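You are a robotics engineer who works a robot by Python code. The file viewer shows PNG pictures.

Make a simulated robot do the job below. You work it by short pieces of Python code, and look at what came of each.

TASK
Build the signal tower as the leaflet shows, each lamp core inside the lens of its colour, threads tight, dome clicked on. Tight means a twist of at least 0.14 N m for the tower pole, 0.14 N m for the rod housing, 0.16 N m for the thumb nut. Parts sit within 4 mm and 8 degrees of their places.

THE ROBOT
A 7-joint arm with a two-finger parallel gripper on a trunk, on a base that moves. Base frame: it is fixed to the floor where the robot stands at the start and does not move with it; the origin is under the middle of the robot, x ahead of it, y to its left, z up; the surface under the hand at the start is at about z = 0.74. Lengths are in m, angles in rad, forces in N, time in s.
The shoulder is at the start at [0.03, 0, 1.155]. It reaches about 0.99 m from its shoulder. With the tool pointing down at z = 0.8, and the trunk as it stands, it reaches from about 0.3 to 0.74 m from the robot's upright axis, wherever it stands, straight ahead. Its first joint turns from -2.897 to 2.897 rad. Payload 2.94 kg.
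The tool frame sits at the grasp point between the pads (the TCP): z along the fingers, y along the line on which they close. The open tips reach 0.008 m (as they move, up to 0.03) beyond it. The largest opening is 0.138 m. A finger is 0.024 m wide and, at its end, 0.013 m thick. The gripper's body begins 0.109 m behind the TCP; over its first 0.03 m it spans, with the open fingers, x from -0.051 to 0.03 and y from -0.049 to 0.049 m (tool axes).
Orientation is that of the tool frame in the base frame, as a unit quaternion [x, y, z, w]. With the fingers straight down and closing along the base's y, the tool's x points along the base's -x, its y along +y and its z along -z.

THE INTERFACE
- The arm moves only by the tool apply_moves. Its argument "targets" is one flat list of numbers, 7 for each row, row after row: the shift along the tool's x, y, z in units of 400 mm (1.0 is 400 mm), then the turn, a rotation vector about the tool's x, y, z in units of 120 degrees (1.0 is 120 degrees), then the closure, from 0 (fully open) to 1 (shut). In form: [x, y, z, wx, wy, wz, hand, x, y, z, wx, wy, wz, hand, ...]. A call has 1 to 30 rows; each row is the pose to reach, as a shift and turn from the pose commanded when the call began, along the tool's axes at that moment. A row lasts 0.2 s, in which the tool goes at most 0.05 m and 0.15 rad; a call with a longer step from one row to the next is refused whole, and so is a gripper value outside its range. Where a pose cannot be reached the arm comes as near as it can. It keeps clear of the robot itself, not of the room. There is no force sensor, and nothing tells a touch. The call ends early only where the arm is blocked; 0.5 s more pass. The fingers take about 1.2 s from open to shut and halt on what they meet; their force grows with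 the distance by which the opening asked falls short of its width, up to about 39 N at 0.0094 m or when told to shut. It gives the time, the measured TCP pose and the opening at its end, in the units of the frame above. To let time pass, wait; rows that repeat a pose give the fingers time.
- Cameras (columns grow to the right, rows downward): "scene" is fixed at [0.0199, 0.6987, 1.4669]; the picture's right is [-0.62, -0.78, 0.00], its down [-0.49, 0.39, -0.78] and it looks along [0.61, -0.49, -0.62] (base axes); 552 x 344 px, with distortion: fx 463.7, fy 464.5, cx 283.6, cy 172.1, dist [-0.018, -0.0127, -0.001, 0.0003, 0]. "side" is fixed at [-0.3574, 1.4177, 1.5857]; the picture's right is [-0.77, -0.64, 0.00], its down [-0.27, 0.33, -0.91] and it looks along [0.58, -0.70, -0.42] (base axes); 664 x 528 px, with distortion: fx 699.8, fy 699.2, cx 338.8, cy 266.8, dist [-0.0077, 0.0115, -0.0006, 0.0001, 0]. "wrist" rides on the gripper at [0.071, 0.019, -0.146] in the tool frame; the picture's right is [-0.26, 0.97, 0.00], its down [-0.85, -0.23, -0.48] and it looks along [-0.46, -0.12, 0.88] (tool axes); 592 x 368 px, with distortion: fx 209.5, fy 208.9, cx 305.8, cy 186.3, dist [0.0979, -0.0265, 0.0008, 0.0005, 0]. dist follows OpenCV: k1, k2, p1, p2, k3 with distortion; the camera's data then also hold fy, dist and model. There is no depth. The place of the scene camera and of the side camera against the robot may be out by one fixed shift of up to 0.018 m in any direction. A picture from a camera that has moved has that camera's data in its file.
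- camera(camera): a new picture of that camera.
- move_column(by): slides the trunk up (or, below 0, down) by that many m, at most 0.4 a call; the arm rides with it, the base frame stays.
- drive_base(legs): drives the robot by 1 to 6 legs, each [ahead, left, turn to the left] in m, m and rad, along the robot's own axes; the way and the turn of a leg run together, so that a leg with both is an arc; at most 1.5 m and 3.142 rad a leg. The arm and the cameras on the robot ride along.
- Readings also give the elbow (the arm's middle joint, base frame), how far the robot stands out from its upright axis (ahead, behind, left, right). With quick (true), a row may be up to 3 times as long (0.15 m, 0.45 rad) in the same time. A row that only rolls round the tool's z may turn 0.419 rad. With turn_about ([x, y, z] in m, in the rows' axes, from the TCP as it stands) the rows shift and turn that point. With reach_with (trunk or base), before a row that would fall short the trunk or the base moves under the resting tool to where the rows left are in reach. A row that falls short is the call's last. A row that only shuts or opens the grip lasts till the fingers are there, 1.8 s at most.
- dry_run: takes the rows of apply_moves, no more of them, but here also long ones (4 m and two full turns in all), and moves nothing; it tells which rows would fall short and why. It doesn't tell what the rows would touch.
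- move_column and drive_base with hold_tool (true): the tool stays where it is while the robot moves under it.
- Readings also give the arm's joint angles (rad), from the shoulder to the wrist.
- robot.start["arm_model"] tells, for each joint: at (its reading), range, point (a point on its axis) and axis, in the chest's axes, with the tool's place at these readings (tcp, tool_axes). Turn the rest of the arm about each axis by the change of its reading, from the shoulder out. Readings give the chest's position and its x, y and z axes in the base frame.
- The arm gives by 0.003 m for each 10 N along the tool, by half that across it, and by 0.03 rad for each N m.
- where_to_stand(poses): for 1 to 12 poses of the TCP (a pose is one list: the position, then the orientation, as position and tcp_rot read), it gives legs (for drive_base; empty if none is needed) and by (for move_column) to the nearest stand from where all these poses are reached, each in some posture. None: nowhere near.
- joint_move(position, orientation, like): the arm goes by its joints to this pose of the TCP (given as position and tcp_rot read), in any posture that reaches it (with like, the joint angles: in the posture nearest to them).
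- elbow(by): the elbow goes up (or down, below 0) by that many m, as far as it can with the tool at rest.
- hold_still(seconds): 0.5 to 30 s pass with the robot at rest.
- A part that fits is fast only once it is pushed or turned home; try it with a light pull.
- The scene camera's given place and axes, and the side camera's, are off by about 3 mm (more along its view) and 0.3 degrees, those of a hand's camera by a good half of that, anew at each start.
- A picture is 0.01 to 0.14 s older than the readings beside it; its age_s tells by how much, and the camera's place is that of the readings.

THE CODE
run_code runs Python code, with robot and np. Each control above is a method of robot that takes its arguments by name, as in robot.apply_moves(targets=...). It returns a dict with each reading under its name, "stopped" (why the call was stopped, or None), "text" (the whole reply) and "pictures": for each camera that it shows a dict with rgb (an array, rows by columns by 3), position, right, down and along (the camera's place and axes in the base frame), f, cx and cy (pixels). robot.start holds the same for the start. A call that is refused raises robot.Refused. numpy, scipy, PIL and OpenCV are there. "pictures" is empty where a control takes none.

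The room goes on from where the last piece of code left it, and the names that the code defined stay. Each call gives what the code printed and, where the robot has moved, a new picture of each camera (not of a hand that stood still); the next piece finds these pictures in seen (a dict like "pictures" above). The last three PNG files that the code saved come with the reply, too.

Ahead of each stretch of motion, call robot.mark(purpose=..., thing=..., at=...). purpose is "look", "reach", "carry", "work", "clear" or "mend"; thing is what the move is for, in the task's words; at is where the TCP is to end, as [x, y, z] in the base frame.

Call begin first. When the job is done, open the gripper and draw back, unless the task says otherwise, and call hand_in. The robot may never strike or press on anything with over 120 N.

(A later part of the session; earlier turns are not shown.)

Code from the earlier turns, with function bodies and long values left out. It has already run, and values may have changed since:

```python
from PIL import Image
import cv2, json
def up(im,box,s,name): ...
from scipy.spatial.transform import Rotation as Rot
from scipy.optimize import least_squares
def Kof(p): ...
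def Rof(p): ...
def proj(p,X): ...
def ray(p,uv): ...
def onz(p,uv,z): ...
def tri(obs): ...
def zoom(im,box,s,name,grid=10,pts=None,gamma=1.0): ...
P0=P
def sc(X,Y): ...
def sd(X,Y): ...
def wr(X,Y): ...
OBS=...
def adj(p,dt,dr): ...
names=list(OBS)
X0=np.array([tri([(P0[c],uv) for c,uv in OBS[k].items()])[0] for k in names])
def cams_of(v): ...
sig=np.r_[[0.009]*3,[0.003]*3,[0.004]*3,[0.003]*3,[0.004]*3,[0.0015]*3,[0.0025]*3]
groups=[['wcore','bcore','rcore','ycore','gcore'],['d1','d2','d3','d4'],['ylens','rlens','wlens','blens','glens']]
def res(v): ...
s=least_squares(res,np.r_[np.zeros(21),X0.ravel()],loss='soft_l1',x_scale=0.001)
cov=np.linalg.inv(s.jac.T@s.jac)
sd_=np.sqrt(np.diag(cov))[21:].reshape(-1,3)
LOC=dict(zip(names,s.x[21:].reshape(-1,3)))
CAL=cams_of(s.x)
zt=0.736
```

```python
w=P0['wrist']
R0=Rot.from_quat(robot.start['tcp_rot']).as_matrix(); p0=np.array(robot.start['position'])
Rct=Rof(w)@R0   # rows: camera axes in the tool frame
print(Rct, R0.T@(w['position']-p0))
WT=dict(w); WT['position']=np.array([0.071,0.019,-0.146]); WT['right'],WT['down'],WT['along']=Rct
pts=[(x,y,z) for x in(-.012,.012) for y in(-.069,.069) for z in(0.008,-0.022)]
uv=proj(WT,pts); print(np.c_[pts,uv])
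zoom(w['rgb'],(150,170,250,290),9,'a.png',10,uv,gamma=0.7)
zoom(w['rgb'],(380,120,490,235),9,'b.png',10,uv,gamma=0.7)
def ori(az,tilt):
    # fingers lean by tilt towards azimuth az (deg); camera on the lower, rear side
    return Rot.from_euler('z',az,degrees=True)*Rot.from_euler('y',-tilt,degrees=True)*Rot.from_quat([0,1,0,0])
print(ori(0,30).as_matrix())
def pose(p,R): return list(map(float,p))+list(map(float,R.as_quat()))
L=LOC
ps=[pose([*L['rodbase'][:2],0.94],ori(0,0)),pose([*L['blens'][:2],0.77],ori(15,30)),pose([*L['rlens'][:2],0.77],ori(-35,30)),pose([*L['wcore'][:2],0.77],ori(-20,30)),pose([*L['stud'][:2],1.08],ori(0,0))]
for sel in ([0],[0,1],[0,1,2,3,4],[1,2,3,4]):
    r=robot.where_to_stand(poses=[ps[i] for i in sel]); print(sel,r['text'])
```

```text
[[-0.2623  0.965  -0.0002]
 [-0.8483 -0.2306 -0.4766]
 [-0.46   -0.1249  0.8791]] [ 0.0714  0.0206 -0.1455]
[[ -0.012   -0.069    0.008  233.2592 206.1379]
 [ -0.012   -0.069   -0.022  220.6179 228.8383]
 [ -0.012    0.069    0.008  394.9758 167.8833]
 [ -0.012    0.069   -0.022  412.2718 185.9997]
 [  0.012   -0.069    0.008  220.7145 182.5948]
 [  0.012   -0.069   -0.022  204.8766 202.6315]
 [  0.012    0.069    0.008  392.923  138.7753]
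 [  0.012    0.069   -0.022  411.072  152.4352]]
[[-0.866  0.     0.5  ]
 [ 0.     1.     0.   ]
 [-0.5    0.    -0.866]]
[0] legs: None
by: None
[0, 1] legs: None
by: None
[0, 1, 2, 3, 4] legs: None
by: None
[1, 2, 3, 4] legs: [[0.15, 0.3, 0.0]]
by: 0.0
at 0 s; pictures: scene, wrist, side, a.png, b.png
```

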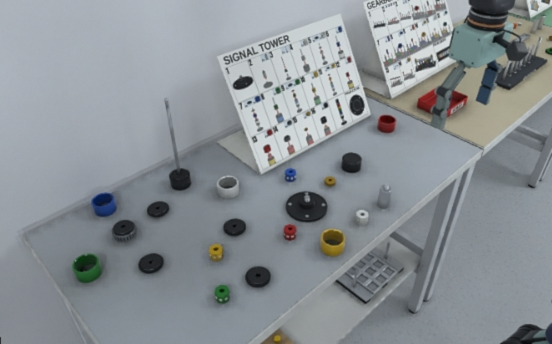

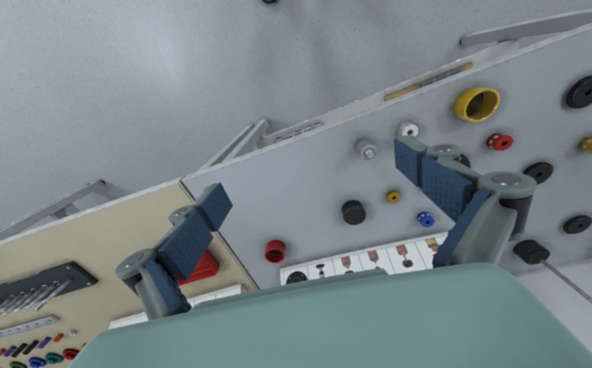

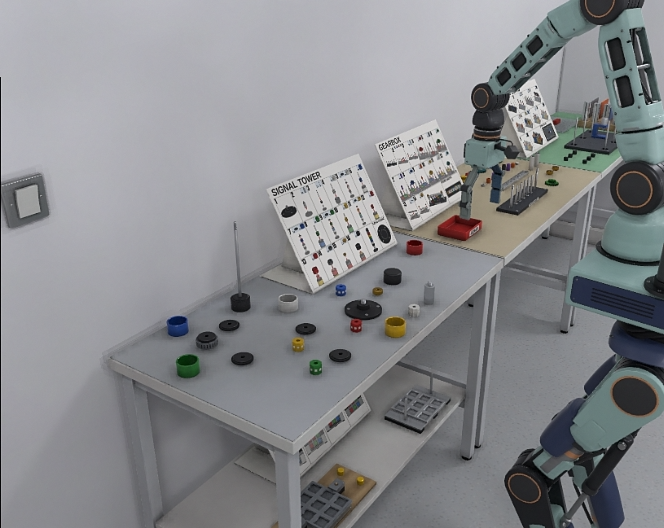

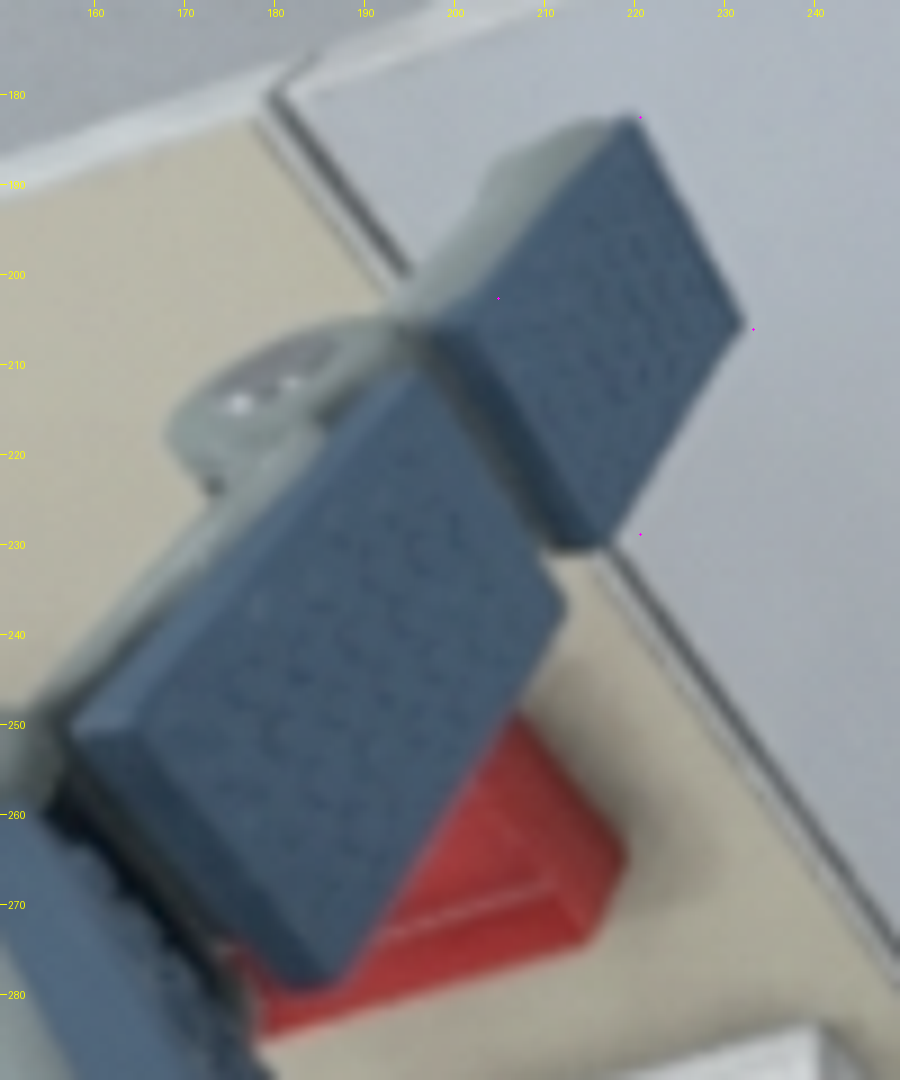

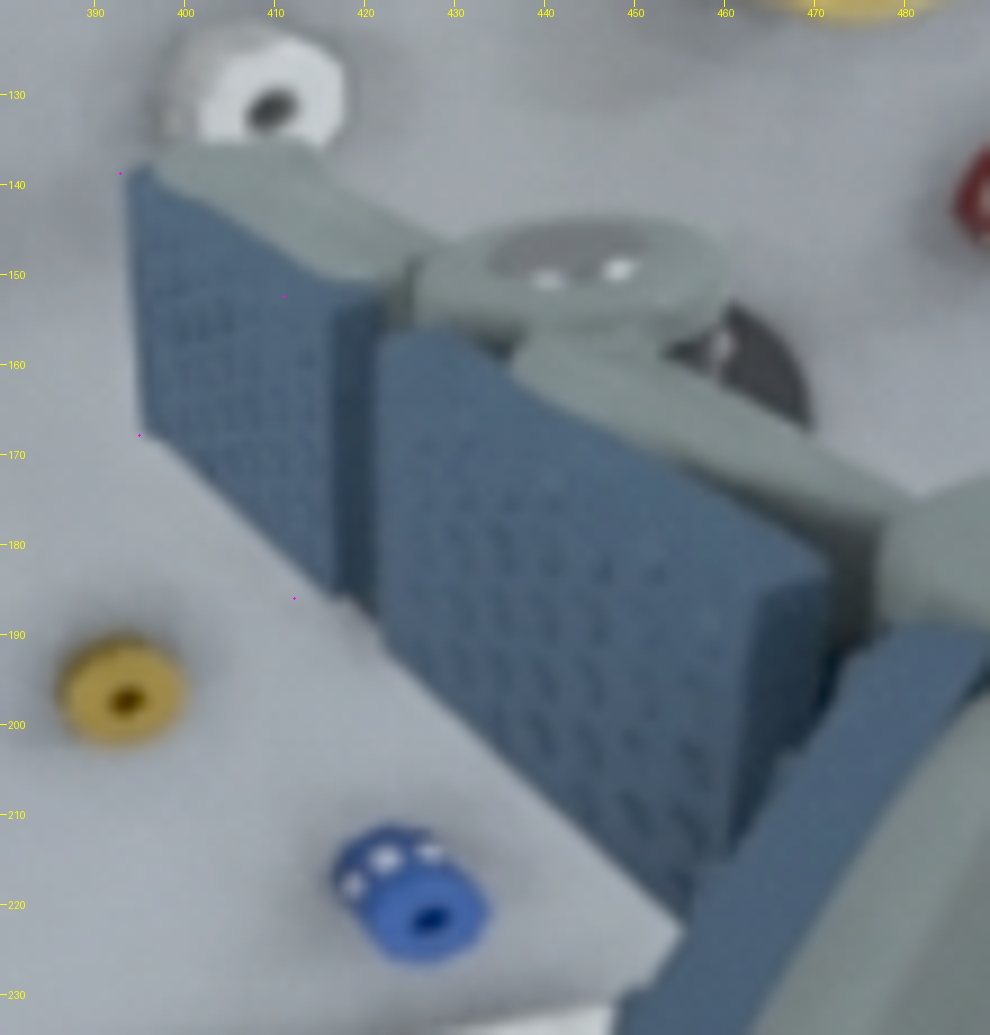

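```python
AM=robot.start['arm_model']; q_at=np.array(AM['at']); QR=np.array(AM['range']); AP=np.array(AM['point']); AX=np.array(AM['axis']); AX/=np.linalg.norm(AX,axis=1,keepdims=True)
T_at=np.eye(4); T_at[:3,:3]=Rot.from_matrix(np.array(AM['tool_axes']).T).as_matrix(); T_at[:3,3]=AM['tcp']
def fk(q,all=False):
    T=np.eye(4);Ts=[]
    for i in range(7):
        E=np.eye(4);R=Rot.from_rotvec(AX[i]*(q[i]-q_at[i])).as_matrix();E[:3,:3]=R;E[:3,3]=AP[i]-R@AP[i]
        T=T@E;Ts.append(T)
    if all: return T@T_at,[t[:3,:3]@AP[i]+t[:3,3] for i,t in enumerate(Ts)]
    return T@T_at
def ik(p,R,base,q0,zc=1.1545):
    Rb=Rot.from_euler('z',base[2]); pl=Rb.inv().apply(np.array(p)-[base[0],base[1],zc]); Rl=Rb.inv()*R
    def f(q):
        T=fk(q); return np.r_[(T[:3,3]-pl)*100,(Rot.from_matrix(T[:3,:3])*Rl.inv()).as_rotvec()*30,0.02*(q-q0),0.1*q[2]]
    s=least_squares(f,np.clip(q0,QR[:,0]+1e-3,QR[:,1]-1e-3),bounds=(QR[:,0],QR[:,1]))
    return s.x,np.linalg.norm(s.fun[:3])/100
q0=np.array(robot.start['joint angles'])
for bx in (0.11,0.13,0.15):
  for tilt in (0,5,10,15):
    q,e=ik([*L['rodbase'][:2],0.93],ori(5,tilt),(bx,0.3,0),q0); print(bx,tilt,q,round(e,4))
for z in (0.86,0.9,0.94):
  for tilt in (0,5,10,15):
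    r=robot.where_to_stand(poses=[pose([*L['rodbase'][:2],z],ori(5,tilt))]); print(z,tilt,r['text'].replace('\n',' '))
```

```text
0.11 0 [-0.081   1.4101 -0.0704  0.1925  0.0697  1.5196 -0.0197] 0.0066
0.11 5 [-0.0743  1.2306 -0.0018  0.5554  0.0029  1.2684 -0.0142] 0.0
0.11 10 [-0.074   1.1    -0.0016  0.8251  0.0045  1.042  -0.0157] 0.0
0.11 15 [-0.0737  1.0144 -0.0017  1.0104  0.0068  0.8551 -0.0181] 0.0
0.13 0 [-0.0768  1.2617 -0.0018  0.4902  0.0017  1.3898 -0.0112] 0.0
0.13 5 [-0.0766  1.1131 -0.0016  0.7901  0.0026  1.1512 -0.0122] 0.0
0.13 10 [-0.0764  1.0194 -0.0016  0.9851  0.0041  0.9627 -0.0136] 0.0
0.13 15 [-0.0762  0.9484 -0.0018  1.1411  0.0064  0.7905 -0.0159] 0.0
0.15 0 [-0.0792  1.1305 -0.0016  0.7525  0.0015  1.2587 -0.0091] 0.0
0.15 5 [-0.079   1.0288 -0.0015  0.9572  0.0023  1.0684 -0.01  ] 0.0
0.15 10 [-0.0788  0.9515 -0.0016  1.1191  0.0037  0.8966 -0.0113] 0.0
0.15 15 [-0.0787  0.8896 -0.0019  1.2568  0.0059  0.7335 -0.0134] 0.0
0.86 0 legs: None by: None
0.86 5 legs: [[0.15, 0.3, 0.0]] by: 0.0
0.86 10 legs: [[0.15, 0.3, 0.0]] by: 0.0
0.86 15 legs: [[0.15, 0.3, 0.0]] by: 0.0
0.9 0 legs: None by: None
0.9 5 legs: [[0.15, 0.3, 0.0]] by: 0.0
0.9 10 legs: [[0.15, 0.3, 0.0]] by: 0.0
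0.9 15 legs: [[0.15, 0.3, 0.0]] by: 0.0
0.94 0 legs: None by: None
0.94 5 legs: [[0.15, 0.3, 0.0]] by: 0.0
0.94 10 legs: [[0.15, 0.3, 0.0]] by: 0.0
0.94 15 legs: [[0.15, 0.3, 0.0]] by: 0.0
at 0 s; pictures: scene, wrist, side
```

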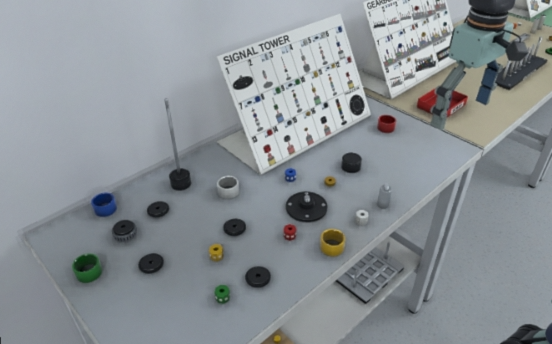

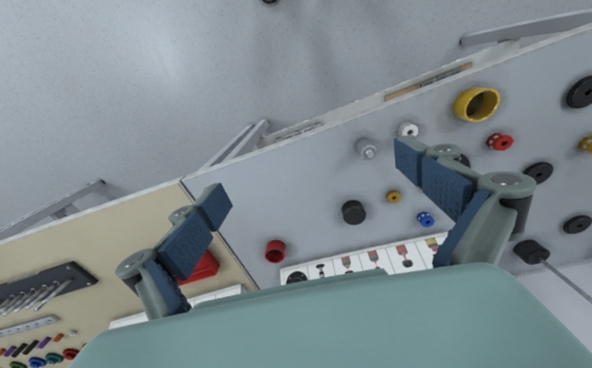

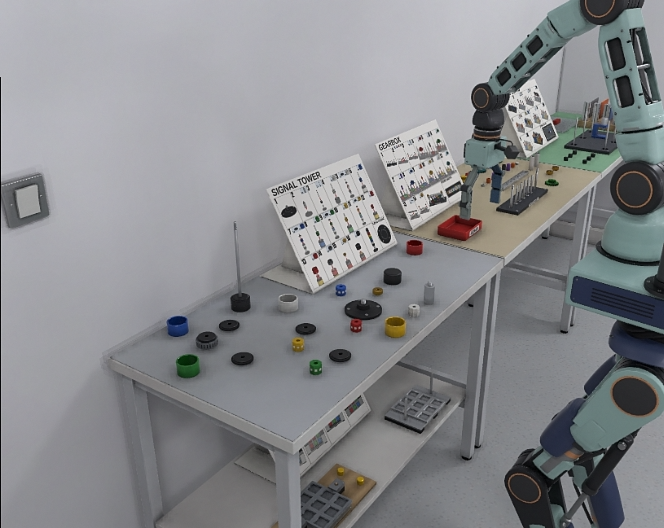

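```python
from scipy.ndimage import map_coordinates, gaussian_filter
def circ(c,r,ang,A=np.eye(3)):
    return np.array(c)+np.c_[r*np.cos(ang),r*np.sin(ang),0*ang]@A.T, np.c_[-np.sin(ang),np.cos(ang),0*ang]@A.T
def cyl_edges(cam,c,r,z0,z1,parts='tbs',n=40,A=np.eye(3)):
    # c: a point on the axis (z=0 of the part); t top ring, f far half of top ring, n near half of the top ring, b near half of bottom ring, s sides
    c=np.array(c,float); v=A.T@(cam['position']-c); d=np.hypot(v[0],v[1]); az=np.arctan2(v[1],v[0]); h=np.arccos(min(r/d,0.999))
    X=[];T=[]
    def add(a): X.append(a[0]);T.append(a[1])
    ez=A[:,2]
    if 't' in parts: add(circ(c+ez*z1,r,az+np.linspace(0,2*np.pi,n,endpoint=False),A))
    if 'f' in parts: add(circ(c+ez*z1,r,az+np.linspace(h,2*np.pi-h,n//2),A))
    if 'n' in parts: add(circ(c+ez*z1,r,az+np.linspace(-h,h,n//2),A))
    if 'b' in parts: add(circ(c+ez*z0,r,az+np.linspace(-h,h,n//2)*0.92,A))
    if 's' in parts:
        for sg in(-1,1):
            zz=np.linspace(z0,z1,n//4+2)[1:-1]; a=az+sg*h
            X.append(c+np.c_[r*np.cos(a)+0*zz,r*np.sin(a)+0*zz,zz]@A.T); T.append(np.tile(ez,(len(zz),1)))
    return np.vstack(X),np.vstack(T)
def cat(*es): return np.vstack([e[0] for e in es]),np.vstack([e[1] for e in es])
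def find_edges(cam,X,T,win=2.5,thr=4.0):
    im=cam.get('_f')
    if im is None:
        im=cam['_f']=np.stack([gaussian_filter(cam['rgb'][...,k].astype(float),0.5) for k in range(3)])
    uv=proj(cam,X); t=proj(cam,X+1e-4*T)-uv; t/=np.linalg.norm(t,axis=1,keepdims=True)+1e-12; nr=np.c_[-t[:,1],t[:,0]]
    ss=np.arange(-win-0.5,win+0.51,0.125)
    prof=0
    for o in(-0.6,0,0.6):
        S=uv[:,None,:]+ss[None,:,None]*nr[:,None,:]+o*t[:,None,:]
        prof=prof+np.stack([map_coordinates(im[k],[S[...,1],S[...,0]],order=3,prefilter=False,mode='nearest') for k in range(3)],-1)/3
    g=np.linalg.norm(prof[:,8:]-prof[:,:-8],axis=-1); s2=ss[4:-4]
    ismax=np.zeros_like(g,bool); ismax[:,1:-1]=(g[:,1:-1]>=g[:,:-2])&(g[:,1:-1]>=g[:,2:])
    sc_=np.where(ismax,g*np.exp(-0.5*(s2/(win*0.7))**2),0); i=sc_.argmax(1); k=np.arange(len(i)); ok=(sc_[k,i]>0)&(g[k,i]>thr)
    i=np.clip(i,1,g.shape[1]-2); a,b,c=g[k,i-1],g[k,i],g[k,i+1]
    off=s2[i]+0.125*np.clip(0.5*(a-c)/np.minimum(a-2*b+c,-1e-9),-1,1)
    H,W=im.shape[1:]; ok&=(uv[:,0]>2)&(uv[:,0]<W-3)&(uv[:,1]>2)&(uv[:,1]<H-3)
    m=uv+off[:,None]*nr
    if cam.get('mask') is not None:
        ok&=~cam['mask'][np.clip(m[:,1].round().astype(int),0,H-1),np.clip(m[:,0].round().astype(int),0,W-1)]
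    return m,nr,ok*np.clip(b/15,0.3,1)
def fit(model,x0,cams,wins=(3,2,1.5,1.2),prior=None,fs=0.3):
    x=np.array(x0,float)
    for win in wins:
        M=[find_edges(c,*model(c,x),win) for c in cams]
        def f(x):
            r=[((proj(c,model(c,x)[0])-m)*n).sum(1)*w for c,(m,n,w) in zip(cams,M)]
            if prior is not None: r.append(0.3*(x-np.array(x0))/np.array(prior))
            return np.concatenate(r)
        s=least_squares(f,x,loss='cauchy',f_scale=fs*max(1,win/1.5),x_scale=1e-3); x=s.x
    nn=sum((m[2]>0).sum() for m in M); r=s.fun[s.fun!=0]
    try: sdv=np.sqrt(np.diag(np.linalg.inv(s.jac.T@s.jac)))*0.3
    except Exception: sdv=None
    return x,dict(n=int(nn),mad=float(np.median(np.abs(r))),sd=sdv,M=M)
def show(cam,X,s=8,pad=8,gamma=0.7,extra=None):
    uv=proj(cam,X); lo=uv.min(0)-pad; hi=uv.max(0)+pad
    return zoom(cam['rgb'],(lo[0],lo[1],hi[0],hi[1]),s,None,0,uv,gamma)
def sheet(ims,name,W=1500):
    x=y=h=0;pos=[]
    for i in ims:
        if x+i.width>W and x>0: x=0;y+=h;h=0
        pos.append((x,y));x+=i.width+4;h=max(h,i.height+4)
    o=Image.new('RGB',(max(p[0]+i.width for p,i in zip(pos,ims)),y+h))
    for p,i in zip(pos,ims): o.paste(i,p)
    o.save(name)
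ZT=0.735
ims=[];DIM={}
spec=dict(ylens=(.025,.031),glens=(.025,.031),blens=(.025,.031),rlens=(.025,.031),wlens=(.025,.031),rcore=(.013,.024),gcore=(.013,.024),bcore=(.013,.024),ycore=(.013,.024),d1=(.024,.009),d2=(.024,.009),buz=(.025,.022),dome=(.025,.028),nut=(.012,.013),rodbase=(.025,.035),poletip=(.012,.047))
for k,(r,h) in spec.items():
    model=lambda c,x: cyl_edges(c,[x[0],x[1],x[2]],x[3],0,x[4],'fbs')
    cams=[CAL['scene'],CAL['side']]+([CAL['wrist']] if k in('ylens','rlens','rcore','bcore','dome','nut','rodbase','poletip') else [])
    x,inf=fit(model,[*LOC[k][:2],ZT,r,h],cams,prior=[.005]*5); DIM[k]=x
    print(k,x,inf['n'],round(inf['mad'],2),inf['sd'])
    ims+= [show(c,model(c,x)[0],5,5) for c in cams]
sheet(ims,'a.png')
```

```text
ylens [0.4816 0.2045 0.7336 0.0245 0.0275] 173 0.22 [0.0001 0.0001 0.0002 0.0001 0.0004]
glens [0.7314 0.6322 0.7354 0.0239 0.0297] 118 0.13 [0.0003 0.0002 0.0003 0.0001 0.0004]
blens [0.889  0.5341 0.7352 0.0237 0.0302] 117 0.1 [0.0004 0.0002 0.0004 0.0001 0.0004]
rlens [ 0.7178 -0.2303  0.7342  0.0236  0.0298] 177 0.13 [0.0003 0.0003 0.0004 0.0001 0.0004]
wlens [0.7637 0.2786 0.7326 0.0248 0.0294] 107 0.14 [0.0007 0.0006 0.0006 0.0002 0.0005]
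rcore [0.5622 0.2536 0.7353 0.0132 0.0222] 177 0.15 [0.0001 0.0001 0.0002 0.0001 0.0004]
gcore [0.5163 0.4546 0.736  0.0135 0.0218] 116 0.11 [0.0003 0.0002 0.0004 0.0001 0.0004]
bcore [0.712  0.1297 0.7357 0.0133 0.0215] 178 0.09 [0.0002 0.0001 0.0002 0.0001 0.0003]
ycore [0.6106 0.4087 0.7348 0.013  0.0238] 120 0.11 [0.0003 0.0003 0.0004 0.0001 0.0004]
d1 [0.6537 0.3348 0.738  0.0246 0.0046] 120 0.08 [0.0004 0.0003 0.0004 0.0001 0.0004]
d2 [0.5131 0.3745 0.7375 0.025  0.004 ] 120 0.06 [0.0003 0.0002 0.0004 0.0001 0.0004]
buz [0.7855 0.5314 0.7391 0.0246 0.0179] 119 0.28 [0.0006 0.0003 0.0006 0.0002 0.0006]
dome [ 0.6511 -0.0219  0.7353  0.0242  0.0286] 180 0.08 [0.0002 0.0001 0.0003 0.0001 0.0004]
nut [0.6356 0.067  0.7392 0.0139 0.0087] 180 0.12 [0.0001 0.0001 0.0003 0.0001 0.0004]
rodbase [0.8624 0.3528 0.7358 0.0243 0.0295] 180 0.08 [0.0001 0.0001 0.0002 0.0001 0.0003]
poletip [0.5036 0.0213 0.7342 0.0136 0.0505] 157 0.19 [0.0002 0.0002 0.0003 0.0001 0.0005]
at 0 s; pictures: a.png
```

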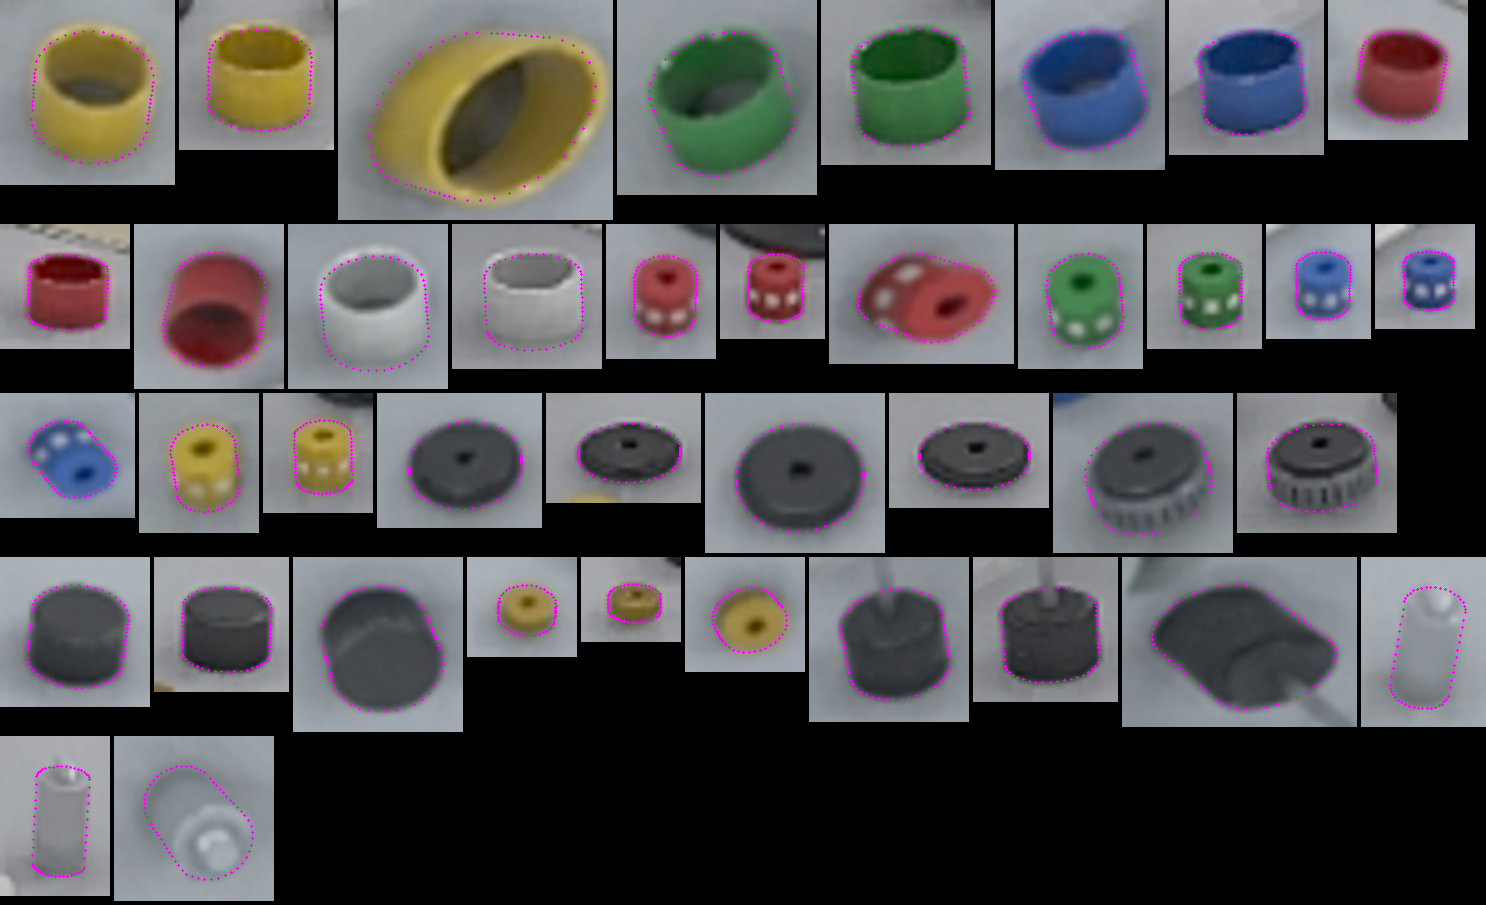

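```python
from scipy.spatial.transform import Slerp
from scipy.interpolate import CubicSpline, PchipInterpolator
import pickle, copy
U=np.deg2rad(120)
class S: pass
S.p=np.array([0.4265,-0.0732,0.9940]); S.R=Rot.from_quat([0,1,0,0]); S.g=0.0; S.log=[]; S.pics=[]
def clo(w): return float(np.clip(1-w/0.138,0,1))
def rows_of(seq):
    out=[];prev=np.zeros(3)
    for p,R,g in seq:
        rv=(S.R.inv()*R).as_rotvec(); n=np.linalg.norm(rv)
        if np.linalg.norm(prev)>1e-6:
            ax=rv/n if n>1e-6 else prev/np.linalg.norm(prev)
            rv=min([rv+2*np.pi*k*ax for k in(-2,-1,0,1,2)],key=lambda v:np.linalg.norm(v-prev))
        prev=rv
        out+=list(S.R.inv().apply(np.array(p)-S.p)/0.4)+list(rv/U)+[g]
    return [float(v) for v in out]
def report(r):
    pm=np.array(r['position']);Rm=Rot.from_quat(r['tcp_rot'])
    print('t',r['time'],'stop',r['stopped'],'pos',pm,'err mm',np.round((pm-S.p)*1e3,1),'rot err mrad',np.round((Rm*S.R.inv()).as_rotvec()*1e3,1),'w',r['gripper_width'],'q',r['joint angles'],'chest',r['chest position'])
def run(seq,**kw):
    for i in range(0,len(seq),30):
        ch=seq[i:i+30]
        r=robot.apply_moves(targets=rows_of(ch),**kw)
        S.p,S.R,S.g=np.array(ch[-1][0],float),ch[-1][1],ch[-1][2]; S.r=r
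        S.log.append(dict(p=S.p.copy(),R=S.R,g=S.g,r={k:v for k,v in r.items() if k!='pictures'}))
        report(r)
        if r['stopped']: print(r['text']); raise RuntimeError('stopped')
    return r
def path(wps,v=0.04,w=0.13,g=None,gspan=(0,1),blend=0.04,ramp=3,start=None,nmin=1):
    # wps: list of (p,R); corners are rounded; eased speed
    p0,R0=(S.p,S.R) if start is None else start[:2]; g0=S.g if start is None else start[2]
    Ps=[np.array(p0,float)]+[np.array(a[0],float) for a in wps]; Rs=[R0]+[a[1] for a in wps]
    D=[];Q=[]
    for a,b,Ra,Rb in zip(Ps[:-1],Ps[1:],Rs[:-1],Rs[1:]):
        rv=(Rb*Ra.inv()).as_rotvec(); n=max(2,int(max(np.linalg.norm(b-a)/v,np.linalg.norm(rv)/w)*40))
        for t in np.arange(n)/n: D.append(a+(b-a)*t);Q.append((Rot.from_rotvec(rv*t)*Ra).as_quat())
    D.append(Ps[-1]);Q.append(Rs[-1].as_quat());D=np.array(D);Q=np.array(Q)
    for i in range(1,len(Q)):
        if Q[i]@Q[i-1]<0: Q[i]*=-1
    k=int(blend/v*40)
    if len(wps)>1 and k>0:
        N=len(D);Z=np.c_[D,Q];Y=Z.copy()
        for i in range(N):
            kk=min(k,i,N-1-i); Y[i]=Z[i-kk:i+kk+1].mean(0)
        D=Y[:,:3];Q=Y[:,3:]/np.linalg.norm(Y[:,3:],axis=1,keepdims=True)
    RR=Rot.from_quat(Q)
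    c=np.r_[0,np.cumsum(np.maximum(np.linalg.norm(np.diff(D,axis=0),axis=1)/v,(RR[1:]*RR[:-1].inv()).magnitude()/w)+1e-9)]
    n=max(nmin,int(np.ceil(c[-1])))
    while True:
        sp=np.minimum(1,np.minimum(np.arange(1,n+1),np.arange(n,0,-1))/ramp)
        if sp.sum()>=c[-1]: break
        n+=1
    u=np.cumsum(sp)/sp.sum()*c[-1]; u[-1]=c[-1]
    Pn=np.c_[[np.interp(u,c,D[:,j]) for j in range(3)]].T; Rn=Slerp(c,RR)(np.clip(u,0,c[-1]))
    g=g0 if g is None else g
    fr=np.clip((np.arange(1,n+1)/n-gspan[0])/max(gspan[1]-gspan[0],1e-6),0,1)
    return [(Pn[i],Rn[i],float(g0+(g-g0)*fr[i])) for i in range(n)]
def snap(tag):
    d={c:robot.camera(camera=c)['pictures'][c] for c in('wrist','scene','side')}
    d.update(tag=tag,p=S.p.copy(),R=S.R,r={k:v for k,v in S.r.items() if k!='pictures'}); S.pics.append(d); return d
def dry(seq):
    r=robot.dry_run(targets=rows_of(seq[:30])); print(r['text'])
pole=np.array([0.5036,0.0213])
seq=path([([*pole,0.85],ori(165,0))],w=0.14,g=clo(0.06),gspan=(0.3,0.9))
print(len(seq)); dry(seq)
robot.mark(purpose='reach',thing='tower pole',at=[*map(float,pole),0.786])
r=run(seq); d=snap('above pole'); print(r['text']); print({k:v for k,v in d['wrist'].items() if k!='rgb'})
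```

```text
23
every row is in reach
t 5.1 stop None pos [0.5034 0.0214 0.8508] err mm [-0.2  0.1  0.8] rot err mrad [-3.4  4.5 -3. ] w 0.0597 q [0.368, 0.799, 0.531, 1.874, -0.644, 0.649, -2.32] chest [0.0008, -0.0002, 1.1545]
time: 5.1
position: [0.5034, 0.0214, 0.8508]
tcp_rot: [0.991, -0.132, -0.002, 0.002]
gripper_width: 0.0597
joint angles: [0.368, 0.799, 0.531, 1.874, -0.644, 0.649, -2.32]
elbow: [0.2943, -0.0839, 1.386]
joints allow a turn about the tool's z of: [6.283, -1.047]
trunk travel left (down, up): [-0.375, 0.079]
robot x, y, heading: [-0.0016, 0.0002, -0.001]
stands out: [0.593, 0.283, 0.283, 0.283]
chest position: [0.0008, -0.0002, 1.1545]
chest axes: [[1.0, 0.0, 0.0], [0.0, 1.0, 0.0], [0.0, 0.0, 1.0]]
{'position': array([ 0.5688, -0.0133,  0.9969]), 'right': array([-0.5031, -0.8643,  0.0034]), 'down': array([-0.7582,  0.4433,  0.4782]), 'along': array([-0.4147,  0.238 , -0.8782]), 'f': 209.5, 'cx': 305.8, 'cy': 186.3, 'fy': 208.9, 'dist': array([ 0.0979, -0.0265,  0.0008,  0.0005,  0.    ]), 'model': 'radial', 'age_s': 0.075}
at 5 s; pictures: scene, wrist, side
```

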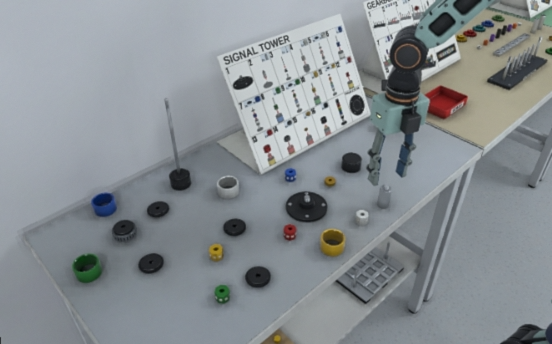

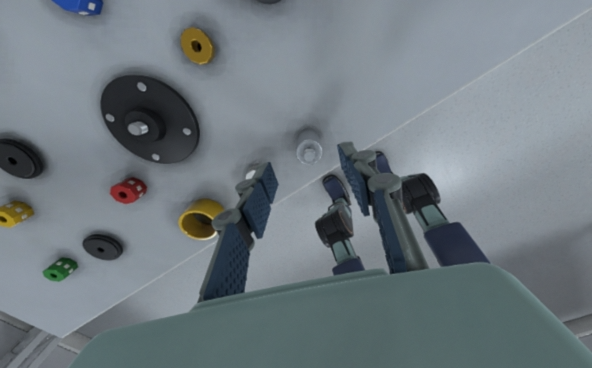

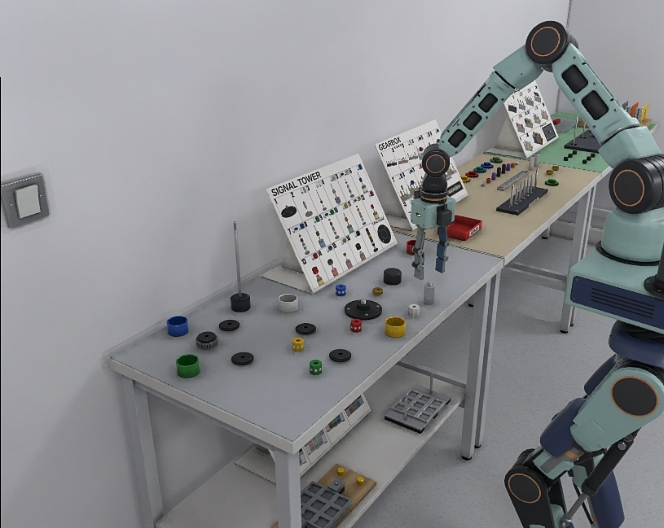

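```python
def toolR(w): return Rot.from_matrix(Rof(w).T@Rct)
w=d['wrist']; Rt=toolR(w); print(Rt.as_quat(),(Rt*S.R.inv()).as_rotvec()*1e3, Rt.inv().apply(w['position']-np.array(d['r']['position'])),Rt.inv().apply(w['position']-S.p))
print(seen['wrist']['position'],seen['wrist']['right'], r['pictures'].keys())
X=[]
for k in('poletip','ylens','rcore','nut','gcore','ycore','d1','d2'):
    x=DIM[k];X.append(cyl_edges(w,x[:3],x[3],0,x[4],'tbs')[0])
uv=proj(w,np.vstack(X))
zoom(w['rgb'],(0,0,390,290),3.8,'a.png',20,uv,gamma=0.8)
zoom(w['rgb'],(90,65,210,175),10,'b.png',10,gamma=0.6)
zoom(w['rgb'],(230,115,390,235),9,'c.png',10,gamma=0.9)
```

```text
[ 0.9914 -0.1305 -0.0014  0.0012] [-1.918   3.1499 -0.0069] [ 0.0718  0.017  -0.1462] [ 0.0716  0.0169 -0.147 ]
[ 0.5688 -0.0133  0.9969] [-0.5031 -0.8643  0.0034] dict_keys([])
at 5 s; pictures: a.png, b.png, c.png
```

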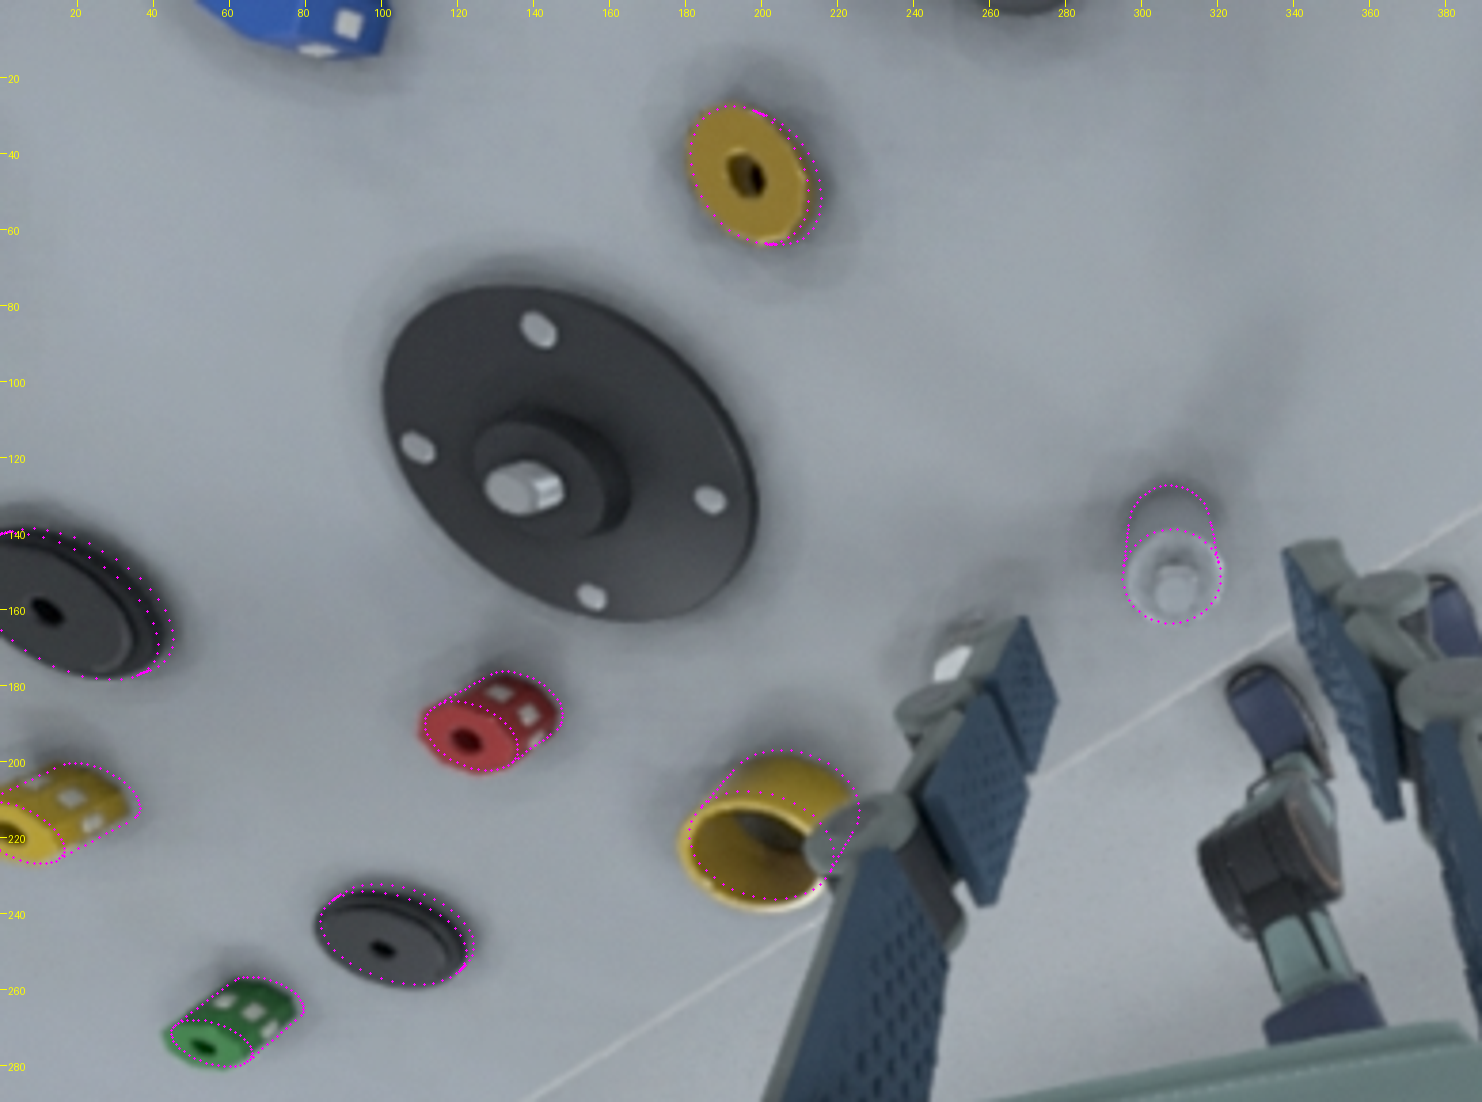

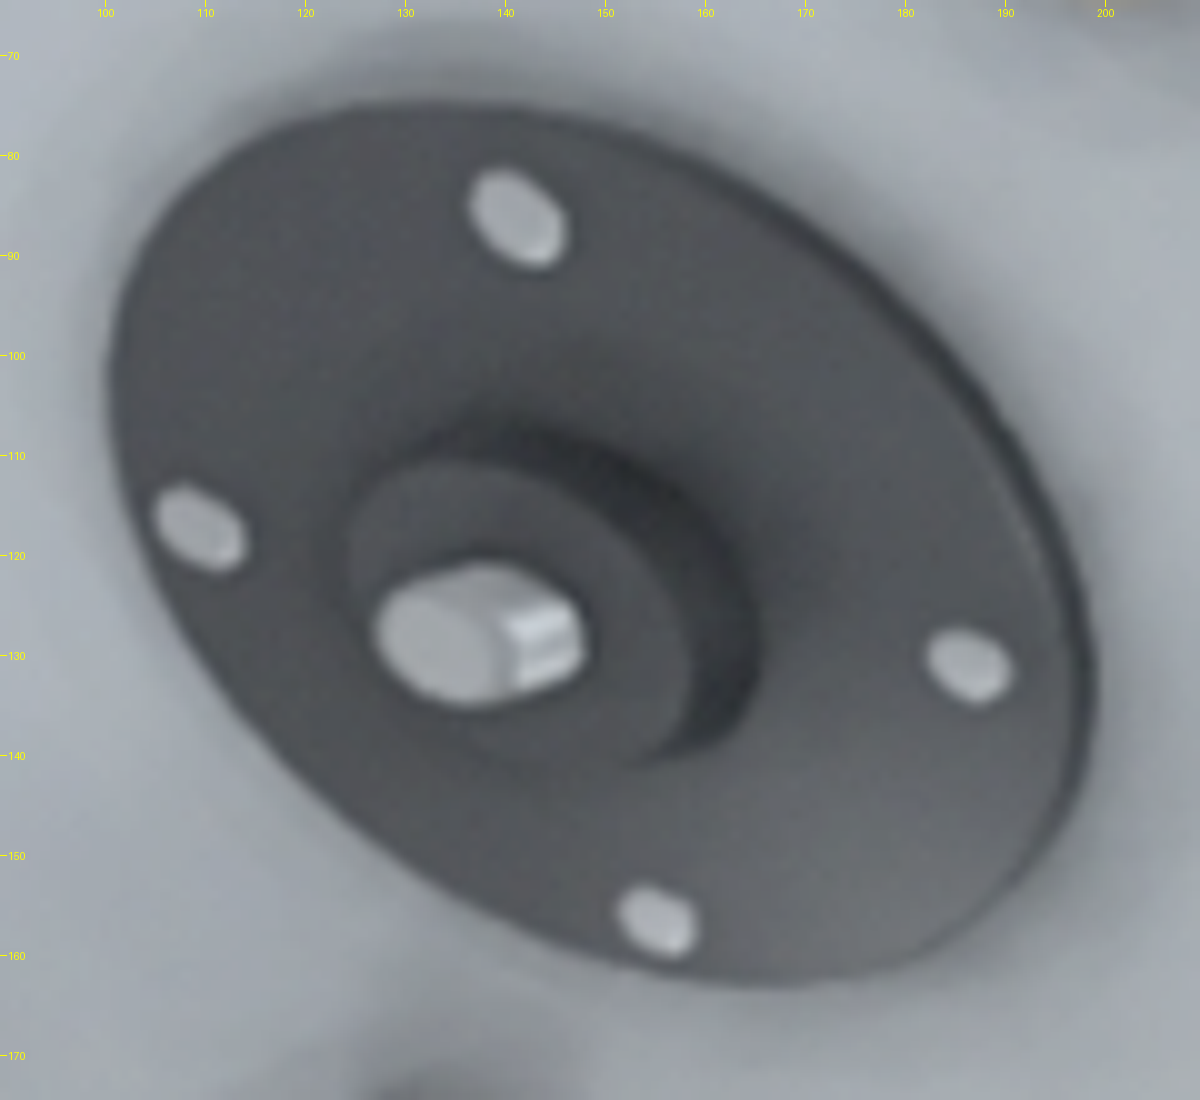

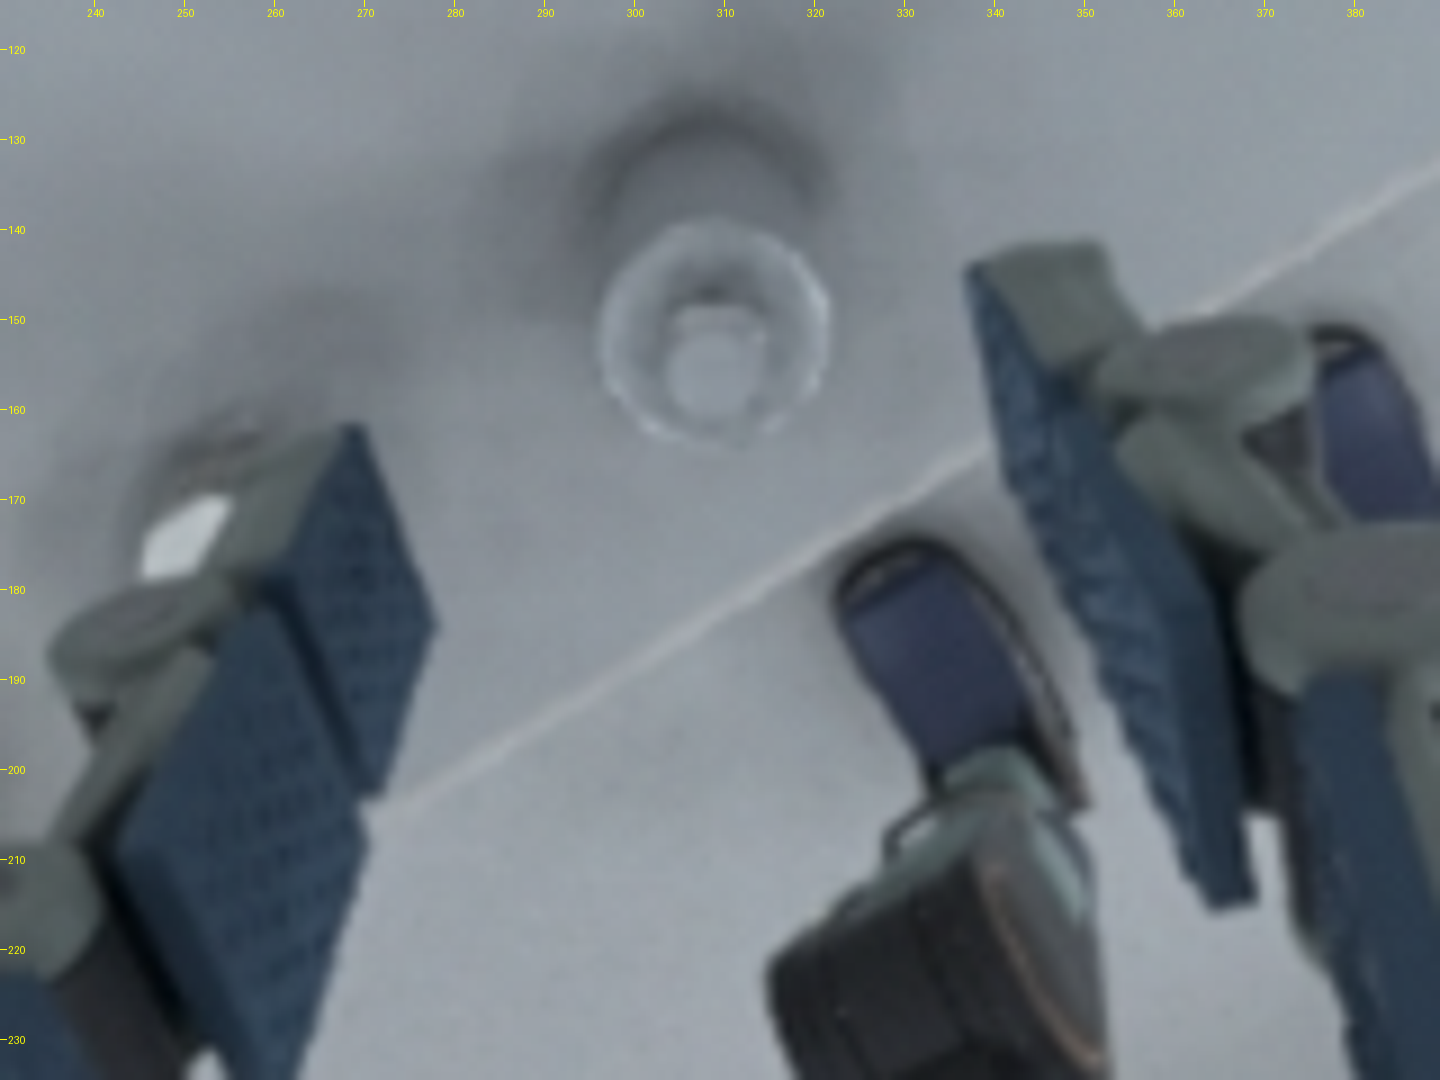

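```python
W0=dict(P0['wrist']); W1=dict(d['wrist'])
def finger_mask(width,tipz,grow=3):
    m=np.zeros((368,592),np.uint8)
    for sg in(-1,1):
        h=width/2
        boxes=[[(x,sg*y,z) for x in(-.0125,.0125) for y in(h,h+.016) for z in(tipz,tipz-.035)],
               [(x,sg*y,z) for x in(-.016,.016) for y in(h+.001,h+.026) for z in(tipz-.028,tipz-.09)],
               [(x,sg*y,z) for x in(-.016,.016) for (y,z) in((h,tipz-.07),(h+.03,tipz-.07),(.015,-.105),(.05,-.105))]]
        for b in boxes: cv2.fillConvexPoly(m,cv2.convexHull(proj(WT,b).round().astype(np.int32)),1)
    cv2.fillPoly(m,[np.array([(65,368),(95,332),(195,305),(380,266),(490,260),(592,360),(592,368)],np.int32)],1)
    return cv2.dilate(m,np.ones((2*grow+1,2*grow+1),np.uint8))>0
W0['mask']=finger_mask(.138,.008);W1['mask']=finger_mask(.06,.027)
def base_model(c,x):
    C=np.array([x[0],x[1],x[2]]); es=[cyl_edges(c,C,x[3],0,x[4],'fbs',60),cyl_edges(c,C,x[8],x[9],x[10],'fbs',32)]
    for k in range(4):
        a=x[6]+k*np.pi/2; es.append(cyl_edges(c,C+[x[5]*np.cos(a),x[5]*np.sin(a),0],x[7],x[4],x[4]+0.0008,'t',12))
    return cat(*es)
sc4=onz(W1,[(141.3,86.3),(109.6,117.3),(186.4,131),(155.3,156.5)],0.741); print(sc4,sc4.mean(0),np.linalg.norm(sc4-sc4.mean(0),axis=1),np.arctan2(*(sc4-sc4.mean(0))[:,1::-1].T))
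cb=sc4.mean(0)
a0=np.arctan2(*(sc4-cb)[0,1::-1])
xb,inf=fit(base_model,[cb[0],cb[1],.735,.046,.005,.036,a0,.0035,.006,.017,.028],[W1,CAL['scene'],CAL['side']],prior=[.005]*6+[.2]+[.005]*4)
print(xb,inf['mad'],inf['sd'])
sheet([show(c,base_model(c,xb)[0],s) for c,s in((W1,7),(CAL['scene'],10),(CAL['side'],10))],'a.png')
```

```text
[[0.6394 0.145  0.741 ]
 [0.6344 0.2007 0.741 ]
 [0.5836 0.1402 0.741 ]
 [0.5787 0.1959 0.741 ]] [0.609  0.1705 0.741 ] [0.0396 0.0395 0.0395 0.0396] [-0.6974  0.8713 -2.2701  2.4431]
[ 0.6081  0.1665  0.7352  0.0481  0.0085  0.0379 -0.7044  0.0039  0.006   0.024   0.0338] 0.24170863485731953 [0.     0.0001 0.0002 0.0001 0.0003 0.0001 0.0048 0.0001 0.0001 0.0003 0.0004]
at 5 s; pictures: a.png
```

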